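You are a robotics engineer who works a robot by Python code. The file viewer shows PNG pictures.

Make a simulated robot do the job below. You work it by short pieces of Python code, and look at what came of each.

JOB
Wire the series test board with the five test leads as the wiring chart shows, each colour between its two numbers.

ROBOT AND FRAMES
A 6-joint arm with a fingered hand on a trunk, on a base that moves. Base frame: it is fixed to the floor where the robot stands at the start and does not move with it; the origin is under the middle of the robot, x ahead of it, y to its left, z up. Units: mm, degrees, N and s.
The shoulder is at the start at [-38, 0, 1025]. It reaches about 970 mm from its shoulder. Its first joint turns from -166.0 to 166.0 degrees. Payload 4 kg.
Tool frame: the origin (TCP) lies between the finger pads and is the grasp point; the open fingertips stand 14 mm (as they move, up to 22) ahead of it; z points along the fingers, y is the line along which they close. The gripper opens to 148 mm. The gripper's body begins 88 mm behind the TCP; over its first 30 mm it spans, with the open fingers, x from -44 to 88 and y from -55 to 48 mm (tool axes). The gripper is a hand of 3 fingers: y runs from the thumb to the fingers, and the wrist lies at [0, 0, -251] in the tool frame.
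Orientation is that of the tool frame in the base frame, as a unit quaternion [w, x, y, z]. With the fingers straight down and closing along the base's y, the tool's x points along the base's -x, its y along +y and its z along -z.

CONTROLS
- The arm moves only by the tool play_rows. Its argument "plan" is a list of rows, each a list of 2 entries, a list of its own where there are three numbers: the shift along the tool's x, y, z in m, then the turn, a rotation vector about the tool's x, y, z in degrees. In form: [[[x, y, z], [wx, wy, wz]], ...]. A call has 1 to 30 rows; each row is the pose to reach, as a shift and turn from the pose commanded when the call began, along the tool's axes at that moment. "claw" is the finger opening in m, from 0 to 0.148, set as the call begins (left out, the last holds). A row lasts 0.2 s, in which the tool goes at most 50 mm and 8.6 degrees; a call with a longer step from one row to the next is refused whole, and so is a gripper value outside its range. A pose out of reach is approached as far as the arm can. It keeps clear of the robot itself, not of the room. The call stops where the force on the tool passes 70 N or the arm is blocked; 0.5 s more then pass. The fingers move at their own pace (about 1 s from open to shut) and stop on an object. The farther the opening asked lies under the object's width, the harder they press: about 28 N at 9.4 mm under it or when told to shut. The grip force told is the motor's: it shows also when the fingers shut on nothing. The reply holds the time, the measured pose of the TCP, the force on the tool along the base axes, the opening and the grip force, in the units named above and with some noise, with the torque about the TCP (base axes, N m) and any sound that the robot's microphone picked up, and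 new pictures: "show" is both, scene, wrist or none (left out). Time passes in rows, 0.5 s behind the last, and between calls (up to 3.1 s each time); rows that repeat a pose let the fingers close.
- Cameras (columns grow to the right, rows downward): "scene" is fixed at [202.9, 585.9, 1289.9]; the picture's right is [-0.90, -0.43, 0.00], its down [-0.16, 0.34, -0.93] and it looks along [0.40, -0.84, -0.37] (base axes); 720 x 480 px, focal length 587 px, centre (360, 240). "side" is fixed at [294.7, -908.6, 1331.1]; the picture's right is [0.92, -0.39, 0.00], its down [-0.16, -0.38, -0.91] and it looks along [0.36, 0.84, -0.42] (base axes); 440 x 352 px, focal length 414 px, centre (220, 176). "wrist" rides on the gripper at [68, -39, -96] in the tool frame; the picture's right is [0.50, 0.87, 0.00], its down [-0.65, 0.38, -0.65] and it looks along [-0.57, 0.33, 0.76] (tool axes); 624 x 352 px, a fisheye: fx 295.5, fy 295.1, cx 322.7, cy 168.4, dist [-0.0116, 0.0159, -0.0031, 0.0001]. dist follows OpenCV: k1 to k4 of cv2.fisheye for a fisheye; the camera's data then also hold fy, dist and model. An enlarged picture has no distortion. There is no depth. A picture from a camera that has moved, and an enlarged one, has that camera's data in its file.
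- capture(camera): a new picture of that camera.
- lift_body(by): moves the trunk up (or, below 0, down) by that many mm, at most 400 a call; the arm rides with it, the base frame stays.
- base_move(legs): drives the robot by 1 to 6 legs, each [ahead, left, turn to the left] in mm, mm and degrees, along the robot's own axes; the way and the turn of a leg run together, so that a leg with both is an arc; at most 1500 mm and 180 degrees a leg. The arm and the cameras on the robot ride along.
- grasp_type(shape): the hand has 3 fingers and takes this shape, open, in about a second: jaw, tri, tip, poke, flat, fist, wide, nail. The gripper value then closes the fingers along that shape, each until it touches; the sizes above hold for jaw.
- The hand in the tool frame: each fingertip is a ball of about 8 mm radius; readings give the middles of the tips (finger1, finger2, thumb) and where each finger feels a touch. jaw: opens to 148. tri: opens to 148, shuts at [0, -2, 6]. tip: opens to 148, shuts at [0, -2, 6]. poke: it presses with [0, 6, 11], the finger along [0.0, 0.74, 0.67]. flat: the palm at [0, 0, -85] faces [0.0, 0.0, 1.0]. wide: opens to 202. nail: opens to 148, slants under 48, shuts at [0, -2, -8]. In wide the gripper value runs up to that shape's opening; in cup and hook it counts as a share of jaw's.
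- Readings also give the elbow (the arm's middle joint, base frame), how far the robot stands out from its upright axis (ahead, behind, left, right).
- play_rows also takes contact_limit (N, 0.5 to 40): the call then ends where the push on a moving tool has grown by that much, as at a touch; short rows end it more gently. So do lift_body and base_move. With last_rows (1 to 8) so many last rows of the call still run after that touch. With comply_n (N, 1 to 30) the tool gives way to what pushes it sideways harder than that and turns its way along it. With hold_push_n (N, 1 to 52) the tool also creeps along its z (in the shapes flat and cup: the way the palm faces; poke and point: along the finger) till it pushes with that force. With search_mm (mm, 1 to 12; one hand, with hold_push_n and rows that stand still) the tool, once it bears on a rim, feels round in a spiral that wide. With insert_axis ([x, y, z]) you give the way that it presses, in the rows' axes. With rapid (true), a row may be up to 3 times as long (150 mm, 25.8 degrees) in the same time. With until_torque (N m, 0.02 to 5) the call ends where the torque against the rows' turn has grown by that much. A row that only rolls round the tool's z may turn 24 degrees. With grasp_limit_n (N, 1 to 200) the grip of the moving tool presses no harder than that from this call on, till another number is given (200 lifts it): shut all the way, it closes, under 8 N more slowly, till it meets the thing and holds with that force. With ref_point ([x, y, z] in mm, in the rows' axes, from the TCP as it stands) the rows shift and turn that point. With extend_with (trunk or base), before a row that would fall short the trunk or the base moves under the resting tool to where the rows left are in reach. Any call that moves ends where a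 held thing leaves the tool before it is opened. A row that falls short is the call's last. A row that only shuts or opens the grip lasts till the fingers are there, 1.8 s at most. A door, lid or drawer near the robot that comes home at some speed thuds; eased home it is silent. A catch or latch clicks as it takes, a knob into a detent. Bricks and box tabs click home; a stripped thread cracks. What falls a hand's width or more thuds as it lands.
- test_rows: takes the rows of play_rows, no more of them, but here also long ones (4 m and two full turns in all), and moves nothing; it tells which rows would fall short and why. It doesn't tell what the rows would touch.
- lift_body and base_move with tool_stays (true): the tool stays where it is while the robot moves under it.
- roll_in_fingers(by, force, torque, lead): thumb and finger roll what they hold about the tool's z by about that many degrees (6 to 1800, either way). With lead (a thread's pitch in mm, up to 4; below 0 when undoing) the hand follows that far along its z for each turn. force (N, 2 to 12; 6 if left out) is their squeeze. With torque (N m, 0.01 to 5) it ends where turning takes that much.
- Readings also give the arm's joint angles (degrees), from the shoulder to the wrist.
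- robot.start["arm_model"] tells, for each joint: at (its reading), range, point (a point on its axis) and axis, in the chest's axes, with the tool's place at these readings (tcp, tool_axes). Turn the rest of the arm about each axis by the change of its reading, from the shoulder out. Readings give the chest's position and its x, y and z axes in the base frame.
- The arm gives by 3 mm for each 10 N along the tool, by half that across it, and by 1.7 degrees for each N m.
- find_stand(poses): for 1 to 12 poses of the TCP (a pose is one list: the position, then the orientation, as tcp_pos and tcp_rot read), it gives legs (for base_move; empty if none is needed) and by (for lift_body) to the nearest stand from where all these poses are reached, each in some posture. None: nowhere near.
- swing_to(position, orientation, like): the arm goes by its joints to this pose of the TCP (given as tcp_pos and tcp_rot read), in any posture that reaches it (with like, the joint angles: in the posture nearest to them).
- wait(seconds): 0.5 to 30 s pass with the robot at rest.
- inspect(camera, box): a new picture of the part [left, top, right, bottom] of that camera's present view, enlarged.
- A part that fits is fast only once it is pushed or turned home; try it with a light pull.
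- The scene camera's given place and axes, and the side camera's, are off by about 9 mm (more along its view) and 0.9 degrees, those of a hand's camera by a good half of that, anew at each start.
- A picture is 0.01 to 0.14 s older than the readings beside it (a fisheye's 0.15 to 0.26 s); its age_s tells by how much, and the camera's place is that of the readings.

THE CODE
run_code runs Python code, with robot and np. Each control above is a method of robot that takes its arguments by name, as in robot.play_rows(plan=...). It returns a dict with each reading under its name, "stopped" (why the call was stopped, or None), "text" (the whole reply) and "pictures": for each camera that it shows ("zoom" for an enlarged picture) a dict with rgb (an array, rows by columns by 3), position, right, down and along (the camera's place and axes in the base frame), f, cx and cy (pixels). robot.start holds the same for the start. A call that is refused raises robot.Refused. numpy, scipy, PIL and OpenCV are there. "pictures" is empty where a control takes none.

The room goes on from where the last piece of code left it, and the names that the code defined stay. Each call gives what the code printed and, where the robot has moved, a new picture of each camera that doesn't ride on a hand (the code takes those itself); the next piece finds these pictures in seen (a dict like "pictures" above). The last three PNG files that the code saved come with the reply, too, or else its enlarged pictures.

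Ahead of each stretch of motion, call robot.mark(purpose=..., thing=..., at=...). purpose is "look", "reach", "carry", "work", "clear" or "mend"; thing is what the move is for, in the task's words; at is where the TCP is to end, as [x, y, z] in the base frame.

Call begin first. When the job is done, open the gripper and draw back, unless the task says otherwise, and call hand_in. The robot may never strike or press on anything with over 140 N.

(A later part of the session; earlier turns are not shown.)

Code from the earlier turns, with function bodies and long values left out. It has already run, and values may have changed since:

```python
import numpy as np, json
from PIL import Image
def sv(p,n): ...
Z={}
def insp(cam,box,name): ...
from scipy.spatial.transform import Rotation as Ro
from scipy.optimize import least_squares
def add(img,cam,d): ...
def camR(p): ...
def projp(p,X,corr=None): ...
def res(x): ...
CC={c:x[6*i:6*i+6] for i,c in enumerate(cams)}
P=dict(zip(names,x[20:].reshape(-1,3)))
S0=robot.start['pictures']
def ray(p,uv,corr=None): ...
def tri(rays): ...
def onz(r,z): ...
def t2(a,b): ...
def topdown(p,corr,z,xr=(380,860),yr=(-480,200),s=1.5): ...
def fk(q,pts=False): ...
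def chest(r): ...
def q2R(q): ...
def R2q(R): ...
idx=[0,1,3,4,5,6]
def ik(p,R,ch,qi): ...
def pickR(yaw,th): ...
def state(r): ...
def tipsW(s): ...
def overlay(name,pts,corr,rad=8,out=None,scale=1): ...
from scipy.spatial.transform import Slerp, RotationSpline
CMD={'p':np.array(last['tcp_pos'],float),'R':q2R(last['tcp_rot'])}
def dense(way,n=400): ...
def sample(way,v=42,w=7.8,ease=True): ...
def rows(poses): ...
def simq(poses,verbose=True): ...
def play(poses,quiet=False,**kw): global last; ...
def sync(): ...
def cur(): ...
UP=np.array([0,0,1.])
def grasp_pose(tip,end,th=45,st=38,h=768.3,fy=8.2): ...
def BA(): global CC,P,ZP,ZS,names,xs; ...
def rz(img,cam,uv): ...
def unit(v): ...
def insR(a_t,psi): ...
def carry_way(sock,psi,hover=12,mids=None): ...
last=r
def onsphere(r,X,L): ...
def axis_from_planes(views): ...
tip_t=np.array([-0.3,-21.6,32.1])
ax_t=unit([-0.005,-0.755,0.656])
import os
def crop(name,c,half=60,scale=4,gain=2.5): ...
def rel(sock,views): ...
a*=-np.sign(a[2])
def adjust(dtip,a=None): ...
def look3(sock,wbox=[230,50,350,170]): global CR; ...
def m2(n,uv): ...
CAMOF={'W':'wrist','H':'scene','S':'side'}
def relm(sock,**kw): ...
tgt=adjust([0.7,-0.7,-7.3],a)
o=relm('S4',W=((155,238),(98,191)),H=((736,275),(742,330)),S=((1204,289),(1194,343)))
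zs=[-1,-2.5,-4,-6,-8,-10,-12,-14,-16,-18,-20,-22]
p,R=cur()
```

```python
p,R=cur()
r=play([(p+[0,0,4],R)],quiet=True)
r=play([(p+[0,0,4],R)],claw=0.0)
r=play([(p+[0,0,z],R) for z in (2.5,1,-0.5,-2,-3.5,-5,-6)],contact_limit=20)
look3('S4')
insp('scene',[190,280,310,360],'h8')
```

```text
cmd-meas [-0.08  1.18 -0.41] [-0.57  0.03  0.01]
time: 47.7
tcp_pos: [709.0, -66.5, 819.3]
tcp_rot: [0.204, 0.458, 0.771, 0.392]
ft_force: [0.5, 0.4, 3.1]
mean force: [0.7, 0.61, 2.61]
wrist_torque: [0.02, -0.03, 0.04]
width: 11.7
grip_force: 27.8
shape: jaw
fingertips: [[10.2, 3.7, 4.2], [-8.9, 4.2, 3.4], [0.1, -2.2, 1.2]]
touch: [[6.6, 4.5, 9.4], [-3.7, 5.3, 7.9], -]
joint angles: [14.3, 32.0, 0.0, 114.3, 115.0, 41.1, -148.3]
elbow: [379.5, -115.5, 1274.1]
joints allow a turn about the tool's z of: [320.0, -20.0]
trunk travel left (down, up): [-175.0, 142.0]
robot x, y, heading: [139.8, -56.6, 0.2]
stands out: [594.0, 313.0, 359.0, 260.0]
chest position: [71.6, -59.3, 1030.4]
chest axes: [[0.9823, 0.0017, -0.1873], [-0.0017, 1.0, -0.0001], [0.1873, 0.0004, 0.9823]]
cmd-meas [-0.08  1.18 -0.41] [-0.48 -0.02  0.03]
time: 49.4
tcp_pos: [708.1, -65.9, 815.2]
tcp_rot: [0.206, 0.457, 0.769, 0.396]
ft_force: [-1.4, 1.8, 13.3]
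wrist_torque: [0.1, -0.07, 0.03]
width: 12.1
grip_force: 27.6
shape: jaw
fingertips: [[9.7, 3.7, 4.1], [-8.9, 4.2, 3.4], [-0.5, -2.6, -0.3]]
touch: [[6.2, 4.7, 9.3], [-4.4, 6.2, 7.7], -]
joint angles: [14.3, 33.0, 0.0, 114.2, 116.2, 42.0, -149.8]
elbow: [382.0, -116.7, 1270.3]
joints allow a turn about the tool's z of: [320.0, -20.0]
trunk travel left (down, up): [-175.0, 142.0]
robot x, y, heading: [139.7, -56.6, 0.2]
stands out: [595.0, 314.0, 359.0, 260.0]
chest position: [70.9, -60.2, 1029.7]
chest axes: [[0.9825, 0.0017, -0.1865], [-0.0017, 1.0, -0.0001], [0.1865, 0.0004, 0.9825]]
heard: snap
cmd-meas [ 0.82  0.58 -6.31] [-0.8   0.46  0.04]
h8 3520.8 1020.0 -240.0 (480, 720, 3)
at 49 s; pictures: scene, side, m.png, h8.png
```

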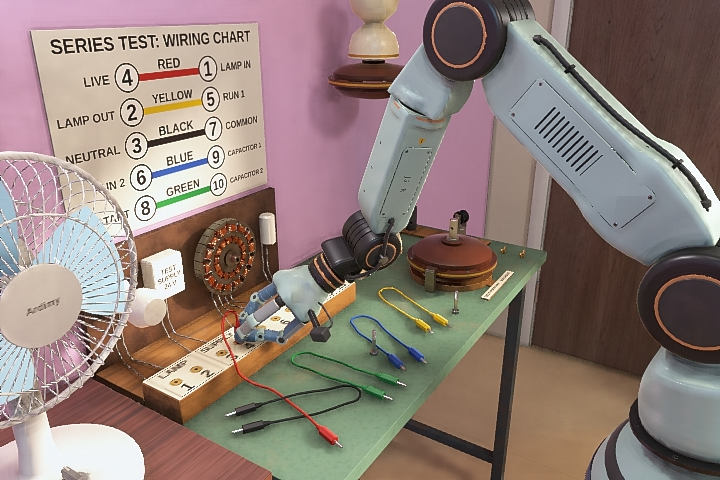

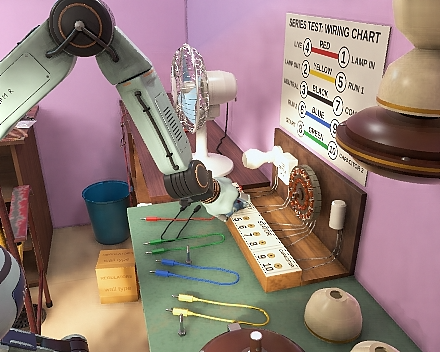

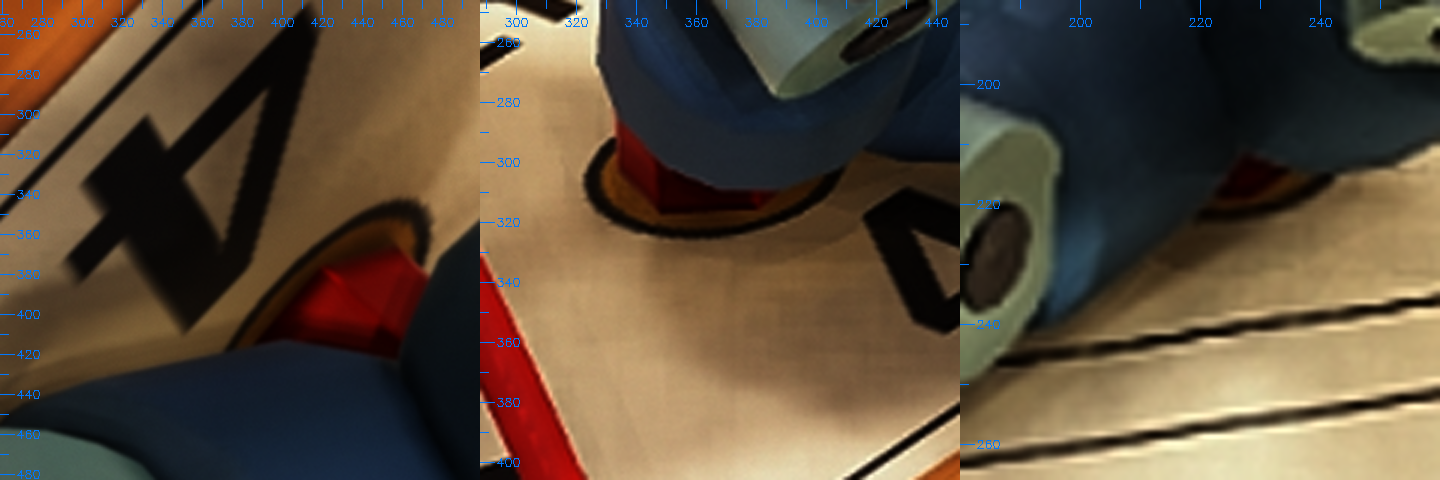

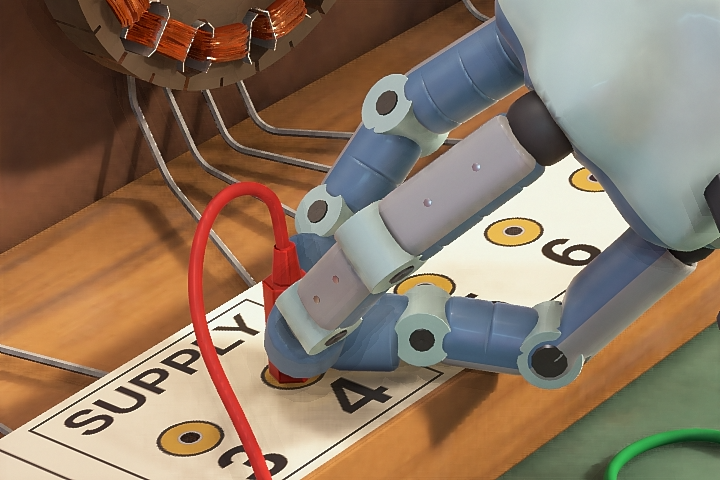

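```python
p,R=cur()
r=play([(p+[0,0,z],R) for z in (4,7.5,7.5,7.5)],quiet=True); print(r['ft_force'],r.get('mean force'),r['tcp_pos'])
p,R=cur()
hz=unit([R[0,2],R[1,2],0])
robot.mark(purpose='clear',thing='red test lead in socket 4',at=[float(v) for v in p-hz*62+[0,0,55]])
r=play([(p-hz*b+[0,0,z],R) for b,z in [(2,7),(12,17),(30,32),(50,47),(62,55)]],claw=0.020,show='wrist')
sv(r['pictures']['wrist'],'w.png')
insp('scene',[170,290,410,450],'h11')
insp('side',[130,165,270,277],'s11')
```

```text
cmd-meas [-0.88 -1.02 -0.91] [-0.39 -0.37  0.03]
[2.4, 1.5, -3.0] [-0.17, 2.37, -2.49] [709.8, -64.3, 817.3]
time: 51.8
tcp_pos: [655.2, -98.7, 871.3]
tcp_rot: [0.204, 0.459, 0.771, 0.393]
ft_force: [-0.6, 0.1, 0.5]
wrist_torque: [0.02, -0.02, 0.01]
width: 21.0
grip_force: 0.1
shape: jaw
fingertips: [[16.2, 9.1, 6.1], [-15.5, 8.7, 5.1], [0.2, -18.2, 6.2]]
joint angles: [20.8, 21.8, 0.0, 123.1, 106.7, 44.0, -144.3]
elbow: [323.8, -120.5, 1323.8]
joints allow a turn about the tool's z of: [310.0, -20.0]
trunk travel left (down, up): [-175.0, 142.0]
robot x, y, heading: [139.8, -56.6, 0.2]
stands out: [548.0, 313.0, 359.0, 260.0]
chest position: [72.6, -60.5, 1031.6]
chest axes: [[0.9823, 0.0017, -0.1875], [-0.0017, 1.0, 0.0], [0.1875, 0.0003, 0.9823]]
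cmd-meas [0.86 0.98 0.09] [-0.6  -0.01  0.1 ]
h11 1760.4 570.0 -150.0 (480, 720, 3)
s11 1300.1 282.9 34.6 (352, 440, 3)
at 52 s; pictures: scene, side, w.png, h11.png, s11.png
```

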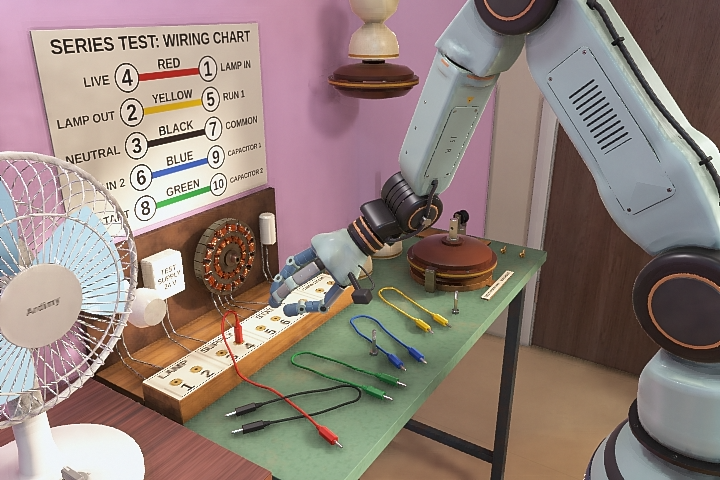

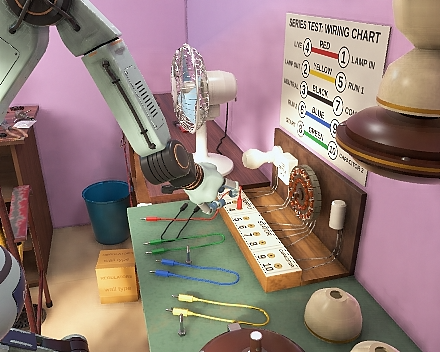

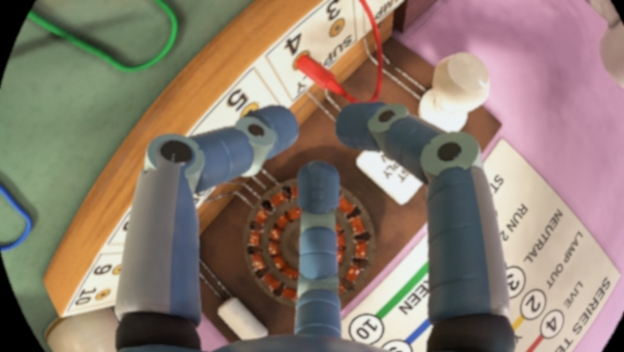

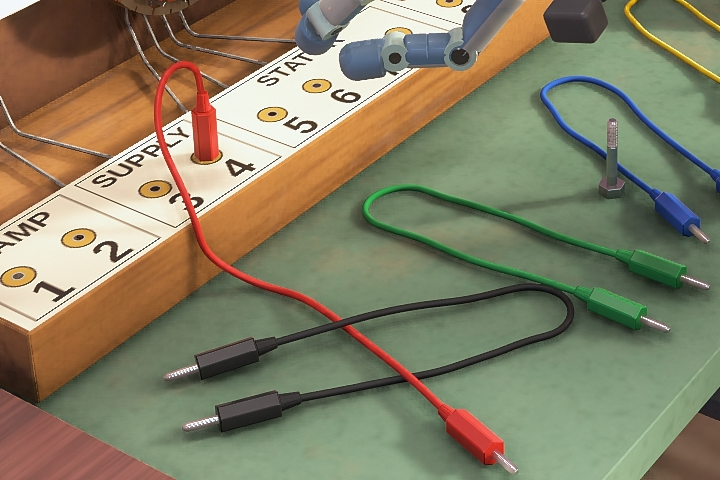

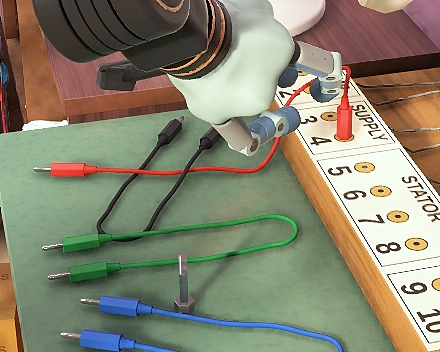

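```python
import io,contextlib
def quiet(f,*a,**k):
    with contextlib.redirect_stdout(io.StringIO()): return f(*a,**k)
PLUGGED={'S4'}
rowdir=unit(P['S1']-P['S10']); rown=np.array([rowdir[1],-rowdir[0],0])
def hand_spheres(w=10):
    r=8+w/2; S=[]
    for ang in (30,150,270):
        u=np.array([np.cos(np.radians(ang)),np.sin(np.radians(ang)),0])
        pts=[u*(r+1.5)+[0,0,6],u*(r+12)+[0,0,-5],u*(r*0.45+38)+[0,0,-35],u*38+[0,0,-82]]
        for a,b in zip(pts[:-1],pts[1:]):
            for f in (0,.33,.66): S.append((a+(b-a)*f,10,'finger'))
        S.append((u*28+[0,0,-102],22,'palm'))
    S+=[(np.array([0,0,-120.]),38,'palm'),(np.array([0,0,-160.]),36,'wrist'),(np.array([0,0,-205.]),48,'wrist'),(np.array([0,0,-251.]),55,'wrist'),(np.array([76,-44,-108.]),22,'cam')]
    return S
def dseg(X,a,b):
    a=np.array(a,float);b=np.array(b,float); t=np.clip((X-a)@(b-a)/((b-a)@(b-a)),0,1); return np.linalg.norm(X-a-t*(b-a))
def dbox(X,c,ax,h):
    q=np.abs(np.array(ax)@(X-np.array(c)))-np.array(h); return np.linalg.norm(np.maximum(q,0))+min(q.max(),0)
def dcyl(X,c,n,rad,hh):
    d=X-np.array(c); a=d@np.array(n); q=np.array([np.linalg.norm(d-a*np.array(n))-rad,abs(a)-hh]); return np.linalg.norm(np.maximum(q,0))+min(q.max(),0)
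mid=(P['S1']+P['S10'])/2; AXB=[rown,rowdir,UP]
def obst(X):
    o={'strip':dbox(X,mid+rown*1-UP*20,AXB,[40,218,20]),'back':dbox(X,mid+rown*160+UP*55,AXB,[10,230,100]),
       'bulb':dseg(X,[798,35,889],[860,27,889])-26,'stator':dcyl(X,[828,-184,883],rown,66,28),'cap':dseg(X,[824,-309,868],[824,-309,916])-14,
       'fan':dcyl(X,[690,277,1045],[0.99,-0.12,0],140,50),'desk':dbox(X,[680,450,400],AXB,[230,330,395]),
       'hang':min(dcyl(X,[713,-564,1153],UP,85,32),dcyl(X,[713,-564,1400],UP,50,230)),'motor':min(dcyl(X,[512,-533,800],UP,100,42),dcyl(X,[512,-533,850],UP,25,55)),
       'cup':dcyl(X,[713,-449,795],UP,50,35),'bolt1':dseg(X,[534.5,-176,760],[534.5,-176,801])-5,'bolt2':dseg(X,[455,-371,760],[455,-371,801])-5}
    for k in PLUGGED: o['plug'+k]=min(dseg(X,P[k],P[k]+UP*24)-6.5,dseg(X,P[k],P[k]+UP*42)-3)
    return o
def check(poses,w=10,lim=25):
    q=np.array(last['joint angles']); ch=chest(last); best={}; S=hand_spheres(w); Q=[]
    for i,(p,R) in enumerate(poses):
        q,e=ik(p,R,ch,q); Q.append(np.r_[q[idx],e]); pts=ch[0]+fk(q,True)[2]@ch[1].T
        sp=[(p+R@c,r,n) for c,r,n in S]+[(pts[5]+(pts[3]-pts[5])*f,50,'forearm') for f in (.2,.4,.6,.8,1)]
        for X,r,n in sp:
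            o=obst(X)
            if n!='finger': o['table']=X[2]-759
            for k,d in o.items():
                if d-r<best.get(k,(1e9,))[0]: best[k]=(round(d-r,1),n,i)
    Q=np.array(Q); print('n',len(poses),'qmin',Q.min(0).round(),'qmax',Q.max(0).round(),'step',np.abs(np.diff(Q,axis=0)).max(0).round() if len(Q)>1 else '','\n qend',Q[-1].round(1))
    print({k:(float(v[0]),v[1],v[2]) for k,v in best.items() if v[0]<lim})
insp('scene',[215,390,305,450],'K')
```

```text
K 4694.3 1160.0 -1200.0 (480, 720, 3)
at 52 s; pictures: K.png
```

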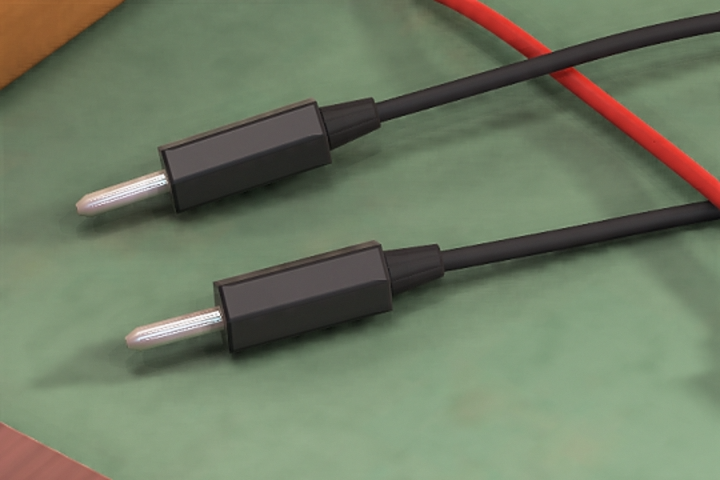

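```python
X=onz(rz('K','scene',(77,209)),764.0); E=onz(rz('K','scene',(378,110)),765.0); print(X,E,np.linalg.norm(X-E),P['kAt'],P['kAe'])
gp,gR=grasp_pose(X,E,th=45,st=39.5,h=768.0,fy=7.2); print(gp)
def rollz(R,a): return R@Ro.from_rotvec([0,0,np.radians(a)]).as_matrix()
def blend(R0,R1,f,sign=None):
    # swing of the tool z plus a roll about it, the roll taken the given way round
    z0,z1=R0[:,2],R1[:,2]; ax=np.cross(z0,z1); an=np.arctan2(np.linalg.norm(ax),z0@z1); ax=ax/(np.linalg.norm(ax)+1e-12)
    Rs=Ro.from_rotvec(ax*an).as_matrix()@R0; D=Rs.T@R1; ro=np.degrees(np.arctan2(D[1,0],D[0,0]))
    if sign is not None and ro*sign<0: ro+=360*sign
    return rollz(Ro.from_rotvec(ax*an*f).as_matrix()@R0,ro*f)
p,R=cur()
for sg in (1,-1):
    way=[(p,R),(np.array([640,-50,872.]),blend(R,gR,.33,sg)),(np.array([632,10,858.]),blend(R,gR,.7,sg)),(gp+[0,0,45],blend(R,gR,.96,sg)),(gp+[0,0,13],gR)]
    ps=sample(way,v=30,w=8.2); check(ps,22)
```

```text
[655.02  65.79 764.  ] [622.36  21.26 765.  ] 55.23077358793245 [655.24  64.97 764.29] [620.12  23.19 765.4 ]
[632.16  34.63 777.33]
n 22 qmin [   6.   19.  119.   96.   38. -140.    0.] qmax [ 20.  31. 125. 107.  43.  28.   0.] step [1. 3. 1. 2. 1. 9. 0.] 
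 qend [  6.5  30.9 118.9  99.2  39.5  28.    0. ]
{}
n 26 qmin [   6.   19.  119.   96.   38. -332.    0.] qmax [  20.   31.  125.  107.   44. -149.    0.] step [1. 3. 1. 2. 1. 9. 0.] 
 qend [   6.5   30.9  118.9   99.2   39.5 -332.     0. ]
{}
at 52 s; pictures: none, as the robot has not moved
```

```python
E=onz(rz('K','scene',(378,110)),766.0)
gp,gR=grasp_pose(X,E,th=45,st=39.5,h=768.0,fy=7.2); print(gp,np.linalg.norm(X-E))
p,R=cur()
way=[(p,R),(np.array([640,-50,872.]),blend(R,gR,.33,1)),(np.array([632,10,858.]),blend(R,gR,.7,1)),(gp+[0,0,45],blend(R,gR,.96,1)),(gp+[0,0,13],gR)]
ps=sample(way,v=30,w=8.2)
robot.mark(purpose='reach',thing='black test lead, first plug',at=list(map(float,gp)))
r=play(ps,claw=0.0235)
def preview(tip,end,name='G'):
    # wrist view with the planned plug line drawn in
    quiet(insp,'wrist',[230,20,450,240],name); overlay(name,[tip,end],CC['wrist'],rad=1.5)
preview(X,E)
a=projp(S0['scene'],gp,CC['scene']); insp('scene',[a[0]-60,a[1]-45,a[0]+60,a[1]+35],'h4')
```

```text
[631.44  35.17 777.33] 54.87873221061875
time: 56.6
tcp_pos: [633.0, 34.7, 792.8]
tcp_rot: [-0.365, 0.873, -0.3, 0.123]
ft_force: [0.2, 0.3, -0.3]
wrist_torque: [0.01, 0.0, 0.02]
width: 24.0
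grip_force: 0.1
shape: jaw
fingertips: [[17.4, 10.2, 5.6], [-17.2, 9.3, 6.2], [-0.3, -20.1, 5.3]]
joint angles: [6.4, 30.5, 0.0, 119.7, 101.3, 39.4, 27.5]
elbow: [376.2, -82.6, 1281.3]
joints allow a turn about the tool's z of: [140.0, -200.0]
trunk travel left (down, up): [-175.0, 142.0]
robot x, y, heading: [139.8, -56.6, 0.2]
stands out: [540.0, 313.0, 359.0, 260.0]
chest position: [72.4, -60.5, 1031.6]
chest axes: [[0.9823, 0.0017, -0.1874], [-0.0017, 1.0, 0.0], [0.1874, 0.0003, 0.9823]]
cmd-meas [-1.56  0.47 -2.47] [-0.38 -0.01  0.23]
h4 3520.8 1015.2 -692.4 (480, 720, 3)
at 57 s; pictures: scene, side, G.png, h4.png
```

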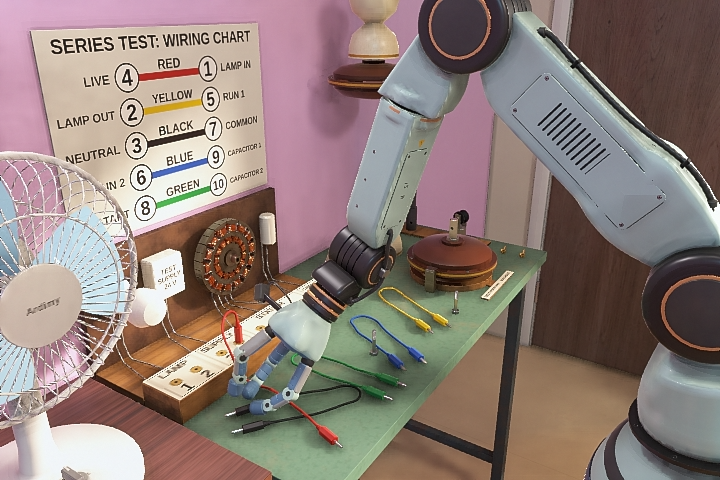

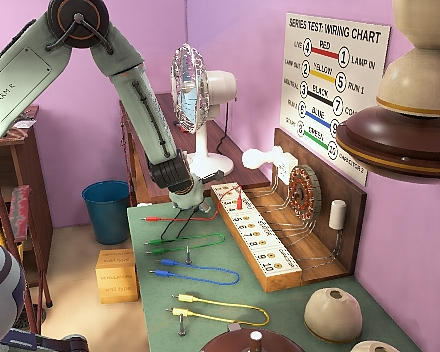

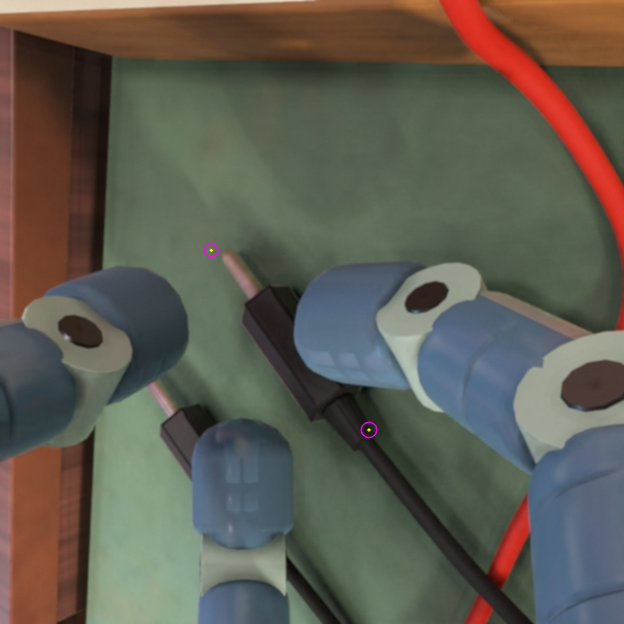

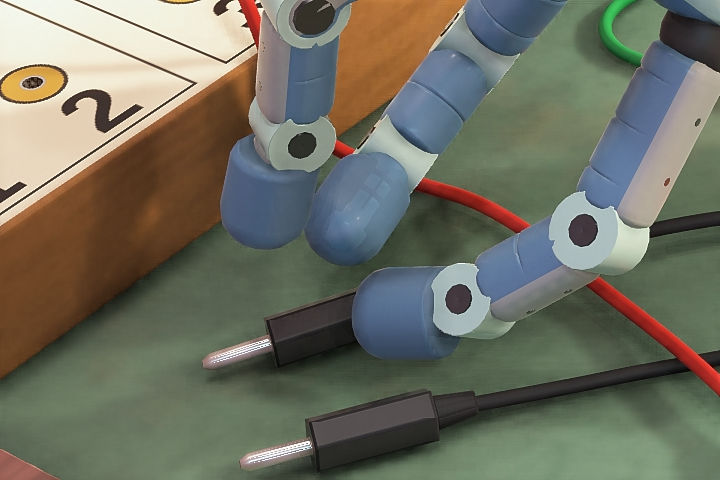

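```python
def wrist_plug(tipuv,enduv,name='G',zt=764.0,ze=764.7):
    X=onz(rz(name,'wrist',tipuv),zt); E=onz(rz(name,'wrist',enduv),ze); d=X-E
    print('tip',X,'end',E,'len',round(np.linalg.norm(d),1),'yaw',round(np.degrees(np.arctan2(d[1],d[0])),1)); return X,E
def brief(r): print({k:r.get(k) for k in ('stopped','tcp_pos','ft_force','width','grip_force','fingertips','touch','heard')})
def descend(X,E,st=39.5):
    gp,gR=grasp_pose(X,E,th=45,st=st,h=768.0,fy=7.2)
    off=CMD['p']-np.array(last['tcp_pos']); off[2]=0; gp=gp+off*0.6
    p,R=cur(); sl=Slerp([0,1],Ro.from_matrix([R,gR])); print('shift',gp-p,'turn',np.degrees(Ro.from_matrix(R.T@gR).magnitude()))
    ps=[]
    for f,z in [(0.6,p[2]-gp[2]-1.5),(1,8),(1,5),(1,2.5),(1,0.5),(1,-1.5),(1,-3.5),(1,-5.5)]:
        q=p+(gp-p)*f; q[2]=gp[2]+z; ps.append((q,sl(f).as_matrix()))
    r=play(ps,quiet=True,contact_limit=3); brief(r); return r
X,E=wrist_plug((226,252),(365,443),ze=765.2)
r=descend(X,E)
quiet(insp,'wrist',[230,30,430,230],'w7')
```

```text
tip [654.75  61.47 764.  ] end [618.48  23.52 765.2 ] len 52.5 yaw 46.3
shift [ -4.33  -1.36 -13.  ] turn 6.09909125250884
cmd-meas [ 0.21  0.13 -0.46] [0. 0. 0.]
{'stopped': "stopped in row 7: the force on the tool changed by as much as was asked; the commanded pose now lies on the row's line, as far along as the tool got", 'tcp_pos': [625.8, 32.7, 780.1], 'ft_force': [-0.6, 0.0, 1.9], 'width': 24.0, 'grip_force': 0.0, 'fingertips': [[16.9, 9.7, 5.7], [-17.2, 9.3, 6.2], [-0.3, -20.1, 5.3]], 'touch': [[12.6, 12.7, 14.7], [-13.2, 12.9, 14.9], None], 'heard': None}
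at 58 s; pictures: scene, side, w7.png
```

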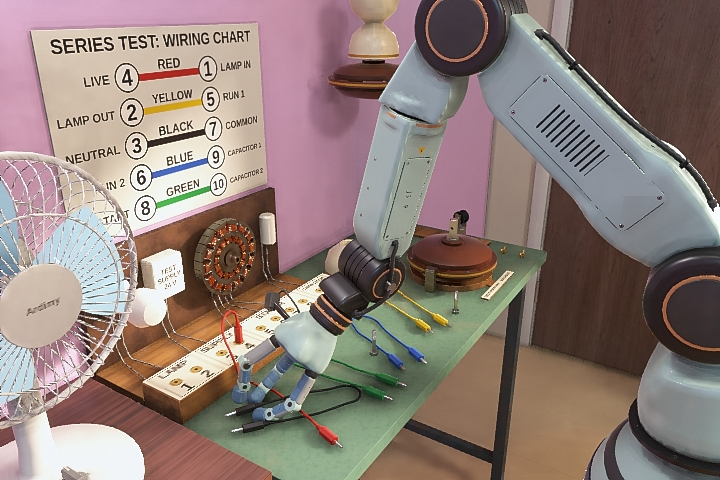

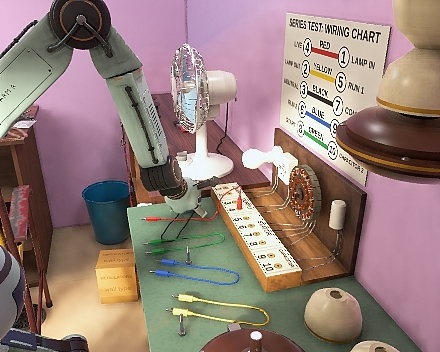

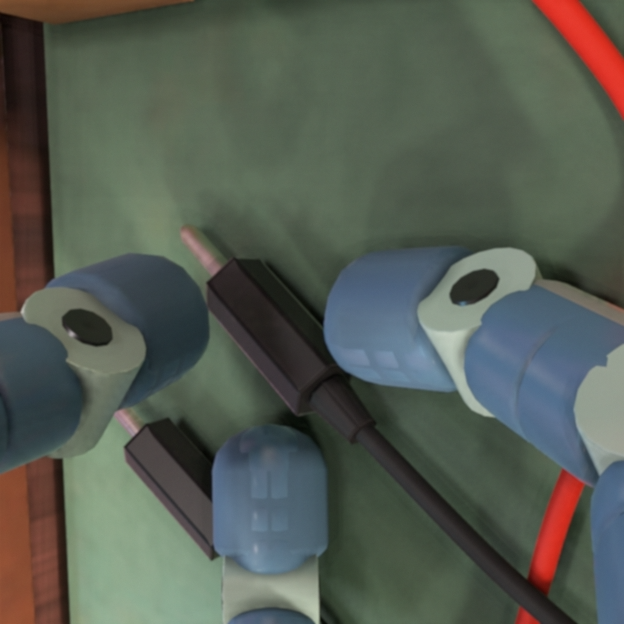

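```python
def pinch(fwd=0,down=1.4,lift=((0,2),(0,7),(0,15),(0,24))):
    p,R=cur(); hz=unit([R[0,2],R[1,2],0]); p=p+hz*fwd
    ps=[(p-UP*down,R)]*2+[(p+hz*s+UP*z,R) for s,z in lift]
    r=play(ps,quiet=True,claw=0.0062); brief(r); return r
def inhand():
    s=state(last); tp=s['p']+s['R']@np.array([0,-15,25.])
    a=projp(S0['scene'],tp,CC['scene']); b=projp(S0['side'],tp,CC['side'])
    quiet(insp,'wrist',[235,55,385,205],'W'); quiet(insp,'scene',[a[0]-45,a[1]-30,a[0]+45,a[1]+30],'H'); quiet(insp,'side',[b[0]-30,b[1]-24,b[0]+30,b[1]+24],'S')
robot.mark(purpose='carry',thing='black test lead to socket 3',at=[float(v) for v in P['S3']+[-7,-7,48]])
r=pinch(fwd=1.5); inhand()
```

```text
cmd-meas [-0.26 -1.18 -0.76] [0. 0. 0.]
{'stopped': None, 'tcp_pos': [627.3, 35.1, 804.4], 'ft_force': [0.4, 0.8, 0.6], 'width': 8.6, 'grip_force': 0.8, 'fingertips': [[6.5, 2.3, 2.5], [-7.2, 3.2, 3.4], [0.9, -8.7, 4.6]], 'touch': None, 'heard': None}
at 60 s; pictures: scene, side, W.png, H.png, S.png
```

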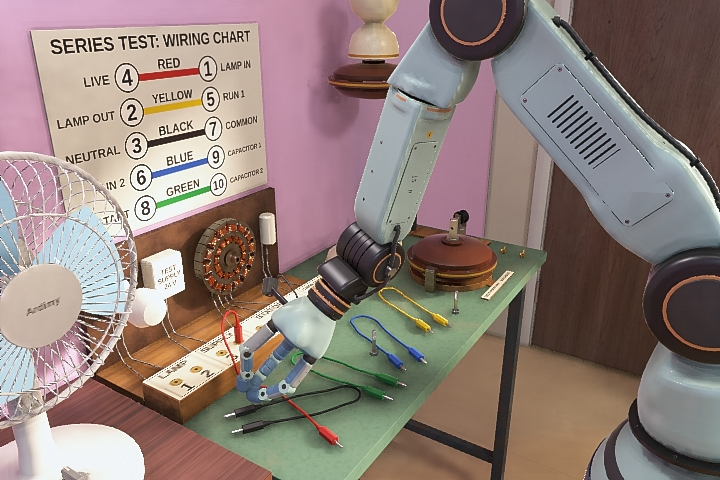

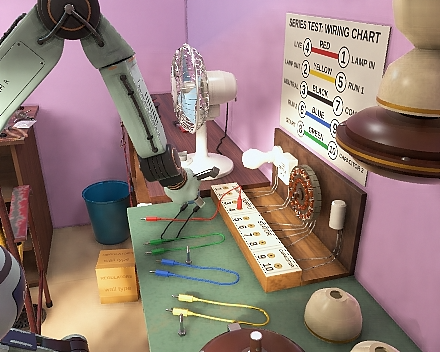

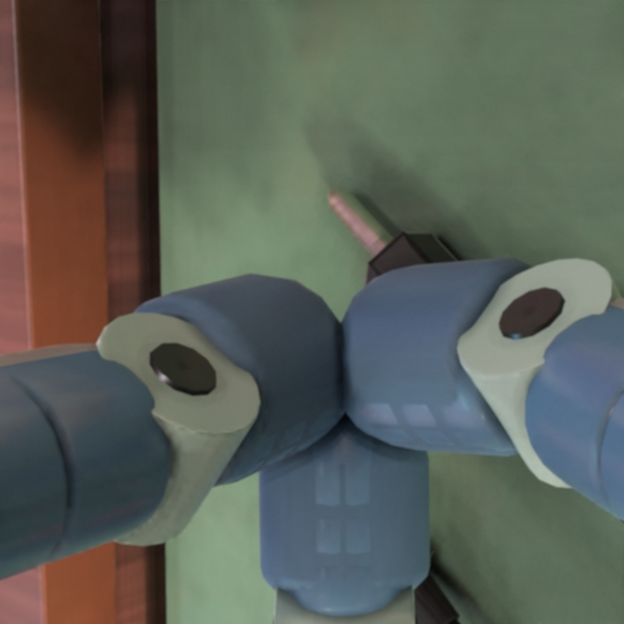

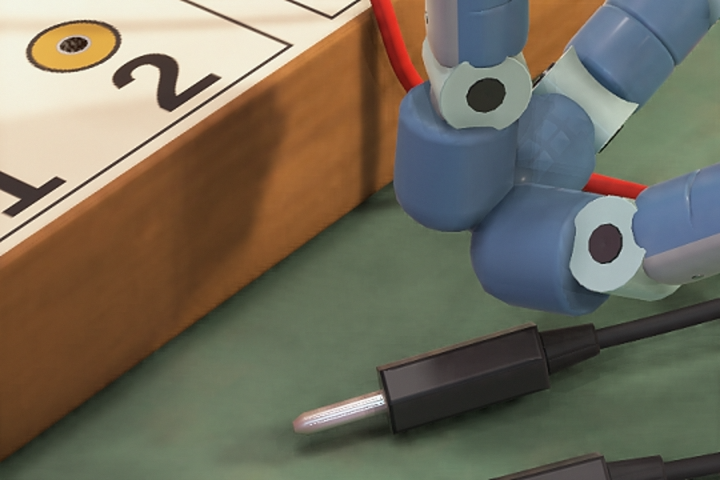

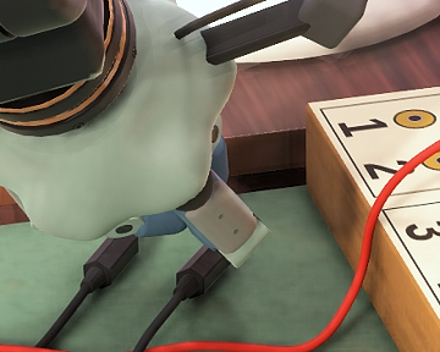

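```python
X2=onz(rz('H','scene',(293,427)),764.0); E2=onz(rz('H','scene',(597,338)),766.0); print(X2,E2,np.linalg.norm(X2-E2))
print('before',onz(rz('K','scene',(77,209)),764.0),onz(rz('K','scene',(378,110)),766.0))
def tool_of(img,uv,st,zplane):
    X=onz(rz(img,'wrist',uv),zplane); return st['R'].T@(X-st['p'])
# plug line in the tool frame from a wrist picture, for a plane given in the tool frame (height along 'up')
def tool_ray(img,uv,st):
    c,d=rz(img,'wrist',uv); return st['R'].T@(c-st['p']),st['R'].T@d
print(tool_ray('W',(312,312),state(last)))
```

```text
[655.14  67.88 764.  ] [619.65  26.73 766.  ] 54.37687202320295
before [655.02  65.79 764.  ] [621.56  22.34 766.  ]
(array([  68.87,  -35.17, -101.97]), array([-0.49,  0.22,  0.84]))
at 60 s; pictures: none, as the robot has not moved
```

```python
s=state(last); pw=Z['W']
Rc=s['R'].T@camR(pw); cc=s['R'].T@(pw['position']-s['p']); print(cc)
cc=np.array([68,-39,-96.]); corr=CC['wrist']; ccT=cc+Rc@corr[:3]; RcT=Rc@Ro.from_rotvec(np.radians(corr[3:])).as_matrix()
upT=np.array([0,-1,-1])/np.sqrt(2); fwT=np.array([0,-1,1])/np.sqrt(2)
def tray(uv,k): 
    d=RcT@np.array([(uv[0]-k[1])/k[0],(uv[1]-k[2])/k[0],1]); return ccT,d/np.linalg.norm(d)
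def tpl(uv,k,u0): c,d=tray(uv,k); X=c+d*(u0-c@upT)/(d@upT); return X
def lay(tip,end,k,u0):
    A,B=tpl(tip,k,u0),tpl(end,k,u0); d=unit(A-B); f=(np.array([0,7.2,6])-A)@fwT/(d@fwT)
    print('len %.1f  station %.1f  lateral %.2f  yaw %.1f'%(np.linalg.norm(A-B),-f,(A+d*f)[0],np.degrees(np.arcsin(d[0])))); return -f,(A+d*f)[0],np.degrees(np.arcsin(d[0]))
K7=(813.9,287.1,438.9)
for n,t,e in [('try1',(201,243),(392,462)),('try2',(196,246),(384,466)),('good',(190,252),(381,468)),('black',(183,229),(364,432))]:
    for u0 in (-13.2,-14.2,-15.2): print(n,u0,end=' '); lay(t,e,K7,u0)
```

```text
[ 67.31 -37.66 -96.45]
try1 -13.2 len 53.8  station 36.3  lateral 1.43  yaw 0.5
try1 -14.2 len 54.3  station 37.0  lateral 0.81  yaw 0.5
try1 -15.2 len 54.7  station 37.8  lateral 0.19  yaw 0.5
try2 -13.2 len 53.9  station 36.9  lateral -0.09  yaw 0.9
try2 -14.2 len 54.4  station 37.7  lateral -0.73  yaw 0.9
try2 -15.2 len 54.8  station 38.4  lateral -1.36  yaw 0.9
good -13.2 len 54.2  station 37.5  lateral -1.14  yaw -0.3
good -14.2 len 54.7  station 38.2  lateral -1.78  yaw -0.3
good -15.2 len 55.2  station 39.0  lateral -2.42  yaw -0.3
black -13.2 len 51.9  station 41.3  lateral 1.03  yaw -0.3
black -14.2 len 52.4  station 42.1  lateral 0.41  yaw -0.3
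black -15.2 len 52.9  station 42.9  lateral -0.21  yaw -0.3
at 60 s; pictures: none, as the robot has not moved
```

```python
print(tri([rz('K','scene',(77,209)),rz('G','wrist',(226,252))]),tri([rz('K','scene',(378,110)),rz('G','wrist',(365,443))]))
print(tri([rz('K','scene',(77,209)),rz('w7','wrist',(183,229))]),tri([rz('K','scene',(378,110)),rz('w7','wrist',(364,432))]))
print(tri([rz('H','scene',(293,427)),rz('W','wrist',(331,193))]),tri([rz('H','scene',(597,338)),rz('S','side',(178,291))]))
print(tri([rz('K','scene',(126,341)),rz('G','wrist',(152,383))]))
quiet(insp,'wrist',[230,20,470,260],'G2')
quiet(insp,'side',[160,185,220,233],'S2'); overlay('S2',[],CC['side'],scale=2)
quiet(insp,'scene',[215,375,335,455],'H2')
```

```text
(array([655.55,  63.81, 762.08]), [1.0, 1.0]) (array([619.85,  23.04, 767.09]), [1.0, 1.0])
(array([654.69,  65.46, 763.62]), [0.6, 0.6]) (array([619.22,  23.98, 767.81]), [0.9, 0.9])
(array([654.28,  67.77, 763.9 ]), [0.8, 0.8]) (array([618.96,  28.07, 767.44]), [0.4, 0.4])
(array([624.08,  88.62, 763.12]), [2.8, 2.8])
at 60 s; pictures: G2.png, S2.png, H2.png
```

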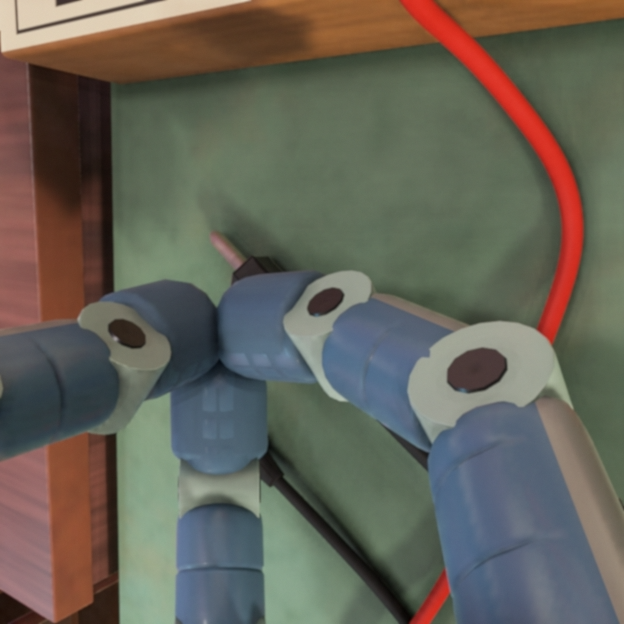

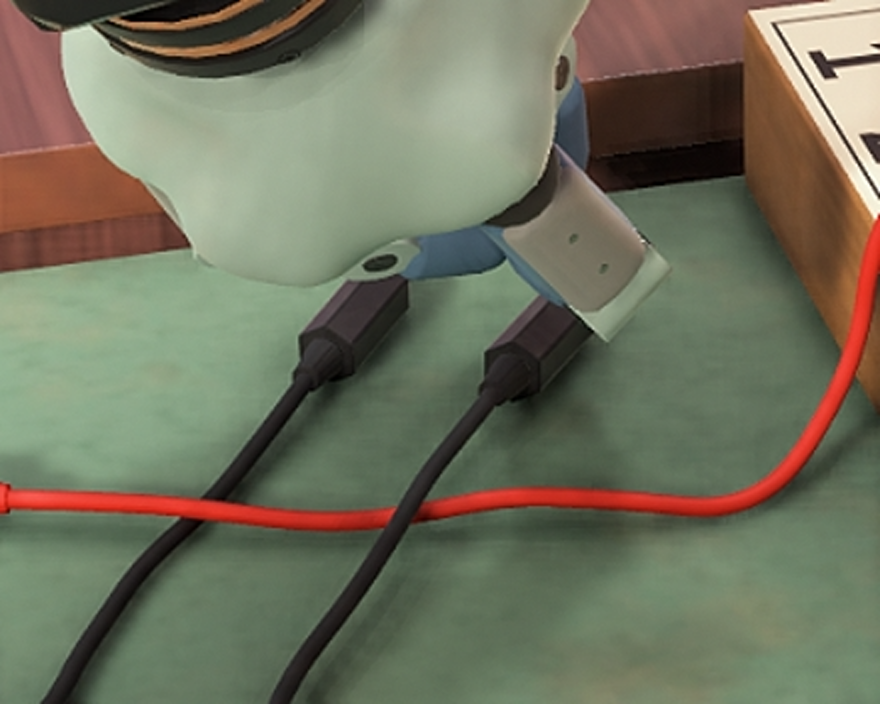

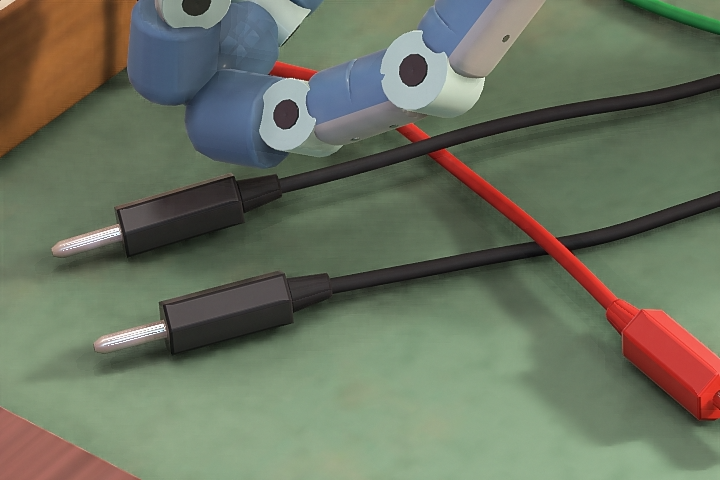

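```python
X=np.array([654.3,67.8,763.9]); E=np.array([619.2,27.4,767.4])
gp,gR=grasp_pose(X,E,th=45,st=37.5,h=768.0,fy=7.2); print(gp,CMD['p'])
robot.mark(purpose='mend',thing='black test lead, first plug',at=list(map(float,gp)))
p,R=cur(); sl=Slerp([0,1],Ro.from_matrix([R,gR]))
ps=[(np.r_[(p+(gp-p)*f)[:2],gp[2]+z],sl(f).as_matrix()) for f,z in [(.5,23),(1,19),(1,14),(1,9),(1,5),(1,2),(1,0),(1,-2),(1,-4)]]
r=play(ps,quiet=True,claw=0.023,contact_limit=3); brief(r)
quiet(insp,'wrist',[230,30,430,230],'w7')
```

```text
[630.26  40.13 777.33] [627.04  33.92 803.64]
cmd-meas [ 0.34  0.35 -0.56] [0. 0. 0.]
{'stopped': "stopped in row 8: the force on the tool changed by as much as was asked; the commanded pose now lies on the row's line, as far along as the tool got", 'tcp_pos': [630.8, 40.0, 780.0], 'ft_force': [-1.1, -1.0, 2.0], 'width': 21.6, 'grip_force': 0.0, 'fingertips': [[16.4, 8.7, 5.4], [-16.9, 9.2, 6.1], [-0.1, -19.3, 6.2]], 'touch': [[12.5, 12.0, 16.0], [-13.2, 12.2, 15.2], None], 'heard': None}
at 62 s; pictures: scene, side, w7.png
```

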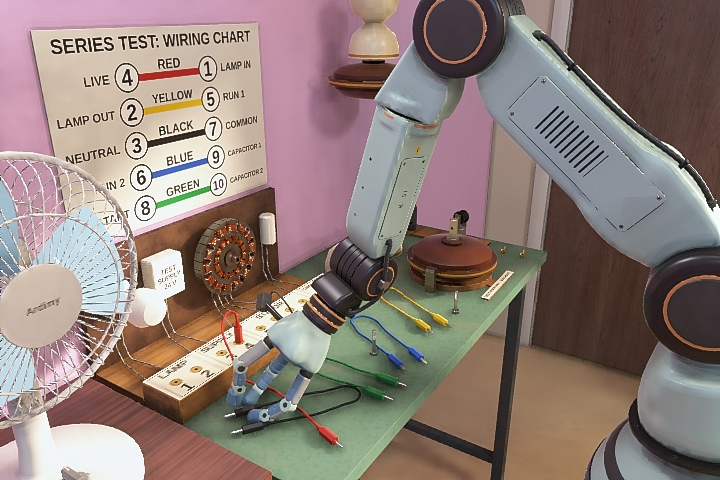

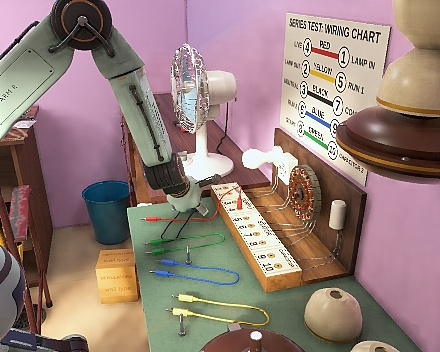

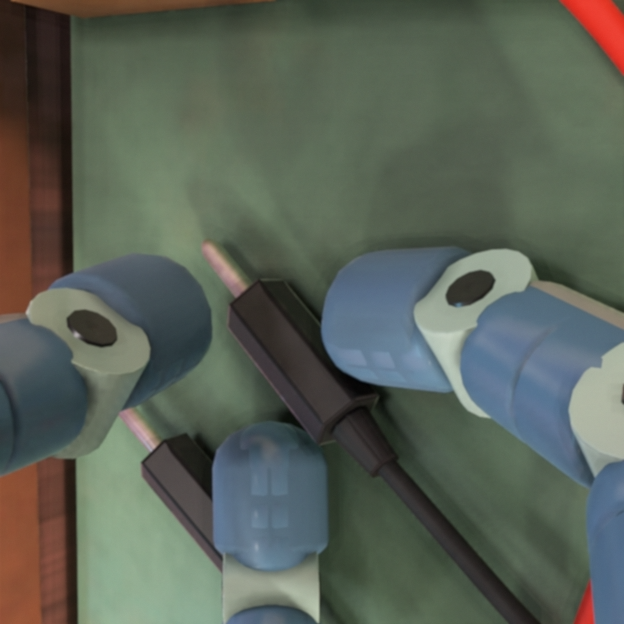

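```python
lay((204,243),(385,467),K7,-13.7)
def pinch(side=0,fwd=0,down=4.3,claw=0.005,lift=(2,8,17,26)):
    p,R=cur(); hz=unit([R[0,2],R[1,2],0]); p=p+hz*fwd+R[:,0]*side
    r=play([(p-UP*2.3,R)],quiet=True); print(r['tcp_pos'],r['ft_force'])
    ps=[(p-UP*z,R) for z in (down,down,down,down-2)]+[(p+UP*z,R) for z in lift]
    r=play(ps,quiet=True,claw=claw); brief(r); return r
r=pinch(side=1.0); inhand()
```

```text
len 53.2  station 36.1  lateral 0.16  yaw 2.8
cmd-meas [ 0.29  0.09 -0.56] [0. 0. 0.]
[631.6, 39.6, 777.7] [-1.5, -0.7, 6.8]
cmd-meas [-0.11 -0.81  2.14] [0.04 0.1  0.04]
{'stopped': None, 'tcp_pos': [632.0, 40.5, 803.3], 'ft_force': [-0.3, 0.4, -0.1], 'width': 11.9, 'grip_force': 20.3, 'fingertips': [[9.9, 2.4, 2.9], [-9.9, 2.0, 3.7], [0.0, -5.0, 0.8]], 'touch': [[4.6, 3.3, 7.0], [-4.9, 2.0, 7.1], None], 'heard': None}
at 65 s; pictures: scene, side, W.png, H.png, S.png
```

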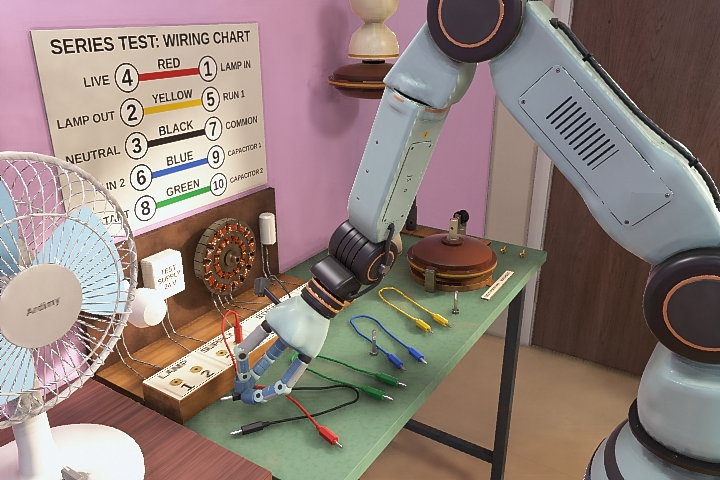

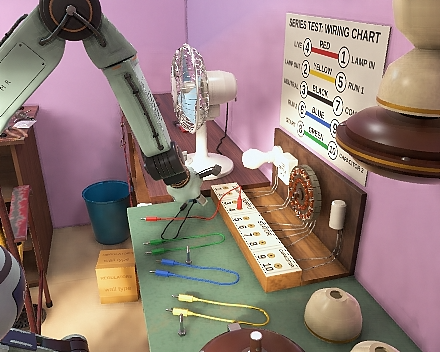

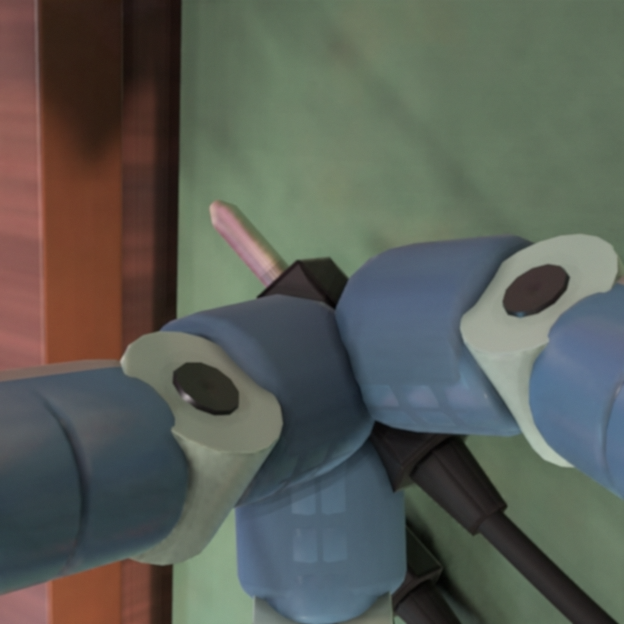

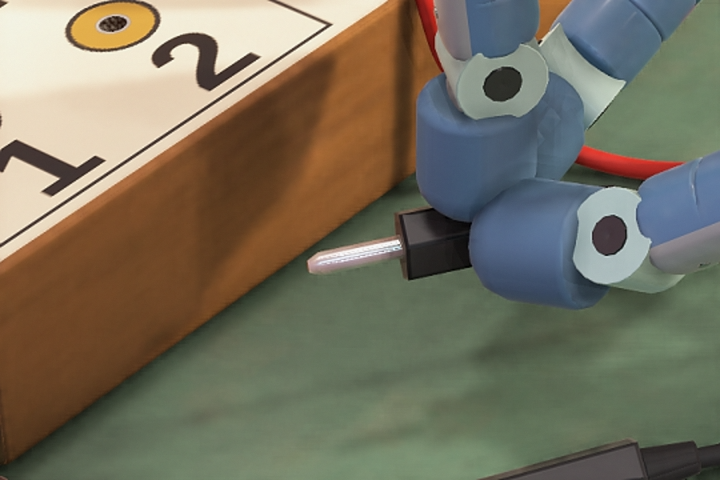

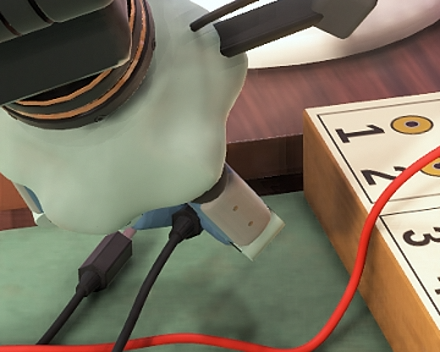

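```python
def fit_inhand(tipW,endW,tipH=None,tipS=None,baseH=None,baseS=None,endH=None,endS=None):
    global tip_t,ax_t
    s=state(last)
    def f(v):
        t=v[:3]; a=unit([v[3],-np.sin(v[4]),np.cos(v[4])]); dw=v[5:8]; Wd=lambda q:s['p']+s['R']@q
        r=[]
        r+=list((projp(Z['W'],Wd(t),CC['wrist'])-tipW)/2.0)+list((projp(Z['W'],Wd(t-53.8*a),CC['wrist'])-endW)/3.0)
        for n,uv,L,sg in [('H',tipH,0,1.5),('S',tipS,0,1),('H',baseH,16,2.5),('S',baseS,16,1.5),('H',endH,53.8,2),('S',endS,53.8,1.2)]:
            if uv is not None: r+=list((projp(Z[n],Wd(t-L*a)+dw,CC[CAMOF[n]])-uv)/sg)
        r+=list(dw/1.2)
        k=(np.array([0,2.2,3.3])-t)@a; c=t+k*a; r.append((c[0]-s['tips'][:2,0].mean())/0.7); r.append(v[3]/0.06)
        r.append((np.linalg.norm((c-np.array([0,2.2,3.3]))[1:])-6.2)/1.0)
        return np.array(r)
    o=least_squares(f,[0,-21,32,0,0.83,0,0,0]); v=o.x
    tip_t=v[:3]; ax_t=unit([v[3],-np.sin(v[4]),np.cos(v[4])])
    print('tip',tip_t,'axis',ax_t,'phi',round(np.degrees(v[4]),1),'station',round(-(np.array([0,2.2,3.3])-tip_t)@ax_t,1),'dw',v[5:],'rms',round(np.sqrt(np.mean(o.fun**2)),2))
fit_inhand((214,205),(491,520),tipH=(308,267),baseH=(402,246),endS=(176,236))
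def carry_roll(sock,psi,sign,mids,hover=9):
    p,R=cur(); R1=insR(ax_t,psi); p1=P[sock]+UP*hover-R1@tip_t
    return [(p,R)]+[(np.array(m,float) if len(m)==3 else np.r_[p1[:2],p1[2]+m[0]],blend(R,R1,f,sign)) for m,f in mids]+[(p1,R1)]
for psi in (40,48):
  for sg in (-1,1):
    way=carry_roll('S3',psi,sg,[((636,28,845),.15),((655,5,875),.45),((690,-15,882),.78),((22,),.97)])
    ps=sample(way,v=30,w=8.2); print(psi,sg); check(ps,2)
    print('  cable exit dir mid', (ps[len(ps)//2][1]@(-ax_t)))
R1=way[-1][1]; check([(P['S3']-UP*16-R1@tip_t,R1)],2)
```

```text
tip [  0.46 -18.86  31.22] axis [ 0.02 -0.72  0.69] phi 46.3 station 34.5 dw [ 0.78  2.03 -0.83] rms 0.74
40 -1
n 23 qmin [   5.   20.  108.   88.   35. -134.    0.] qmax [ 10.  29. 122. 103.  37.  25.   0.] step [ 1.  2.  2.  3.  1. 10.  0.] 
 qend [  10.2   28.9  108.4   93.8   35.2 -134.1    0. ]
{'strip': (22.5, 'finger', 22), 'plugS4': (10.1, 'finger', 22)}
  cable exit dir mid [ 0.19 -0.82  0.54]
40 1
n 25 qmin [  5.  20. 108.  88.  35.  34.   0.] qmax [ 10.  29. 122. 103.  37. 226.   0.] step [ 0.  2.  1.  3.  1. 10.  0.] 
 qend [ 10.2  28.9 108.4  93.8  35.2 225.9   0. ]
{'strip': (22.5, 'finger', 24), 'plugS4': (10.1, 'finger', 24)}
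  cable exit dir mid [-0.82  0.2   0.54]
48 -1
n 24 qmin [   5.   21.  104.   79.   37. -131.    0.] qmax [ 12.  31. 122. 103.  41.  26.   0.] step [1. 2. 2. 3. 0. 9. 0.] 
 qend [  12.    31.1  103.7   83.1   40.9 -130.7    0. ]
{'strip': (22.5, 'finger', 23), 'plugS4': (6.5, 'finger', 23)}
  cable exit dir mid [ 0.26 -0.78  0.57]
48 1
n 24 qmin [  5.  20. 104.  80.  37.  34.   0.] qmax [ 12.  31. 122. 103.  41. 229.   0.] step [ 1.  2.  2.  3.  1. 11.  0.] 
 qend [ 12.   31.1 103.7  83.1  40.9 229.3   0. ]
{'strip': (22.5, 'finger', 23), 'plugS4': (6.5, 'finger', 23)}
  cable exit dir mid [-0.8   0.17  0.57]
n 1 qmin [ 12.  34. 103.  86.  41. 225.   0.] qmax [ 12.  34. 103.  86.  41. 225.   0.] step  
 qend [ 11.9  34.  103.5  86.3  40.6 225.2   0. ]
{'strip': (-2.5, 'finger', 0), 'plugS4': (4.9, 'finger', 0)}
at 65 s; pictures: none, as the robot has not moved
```

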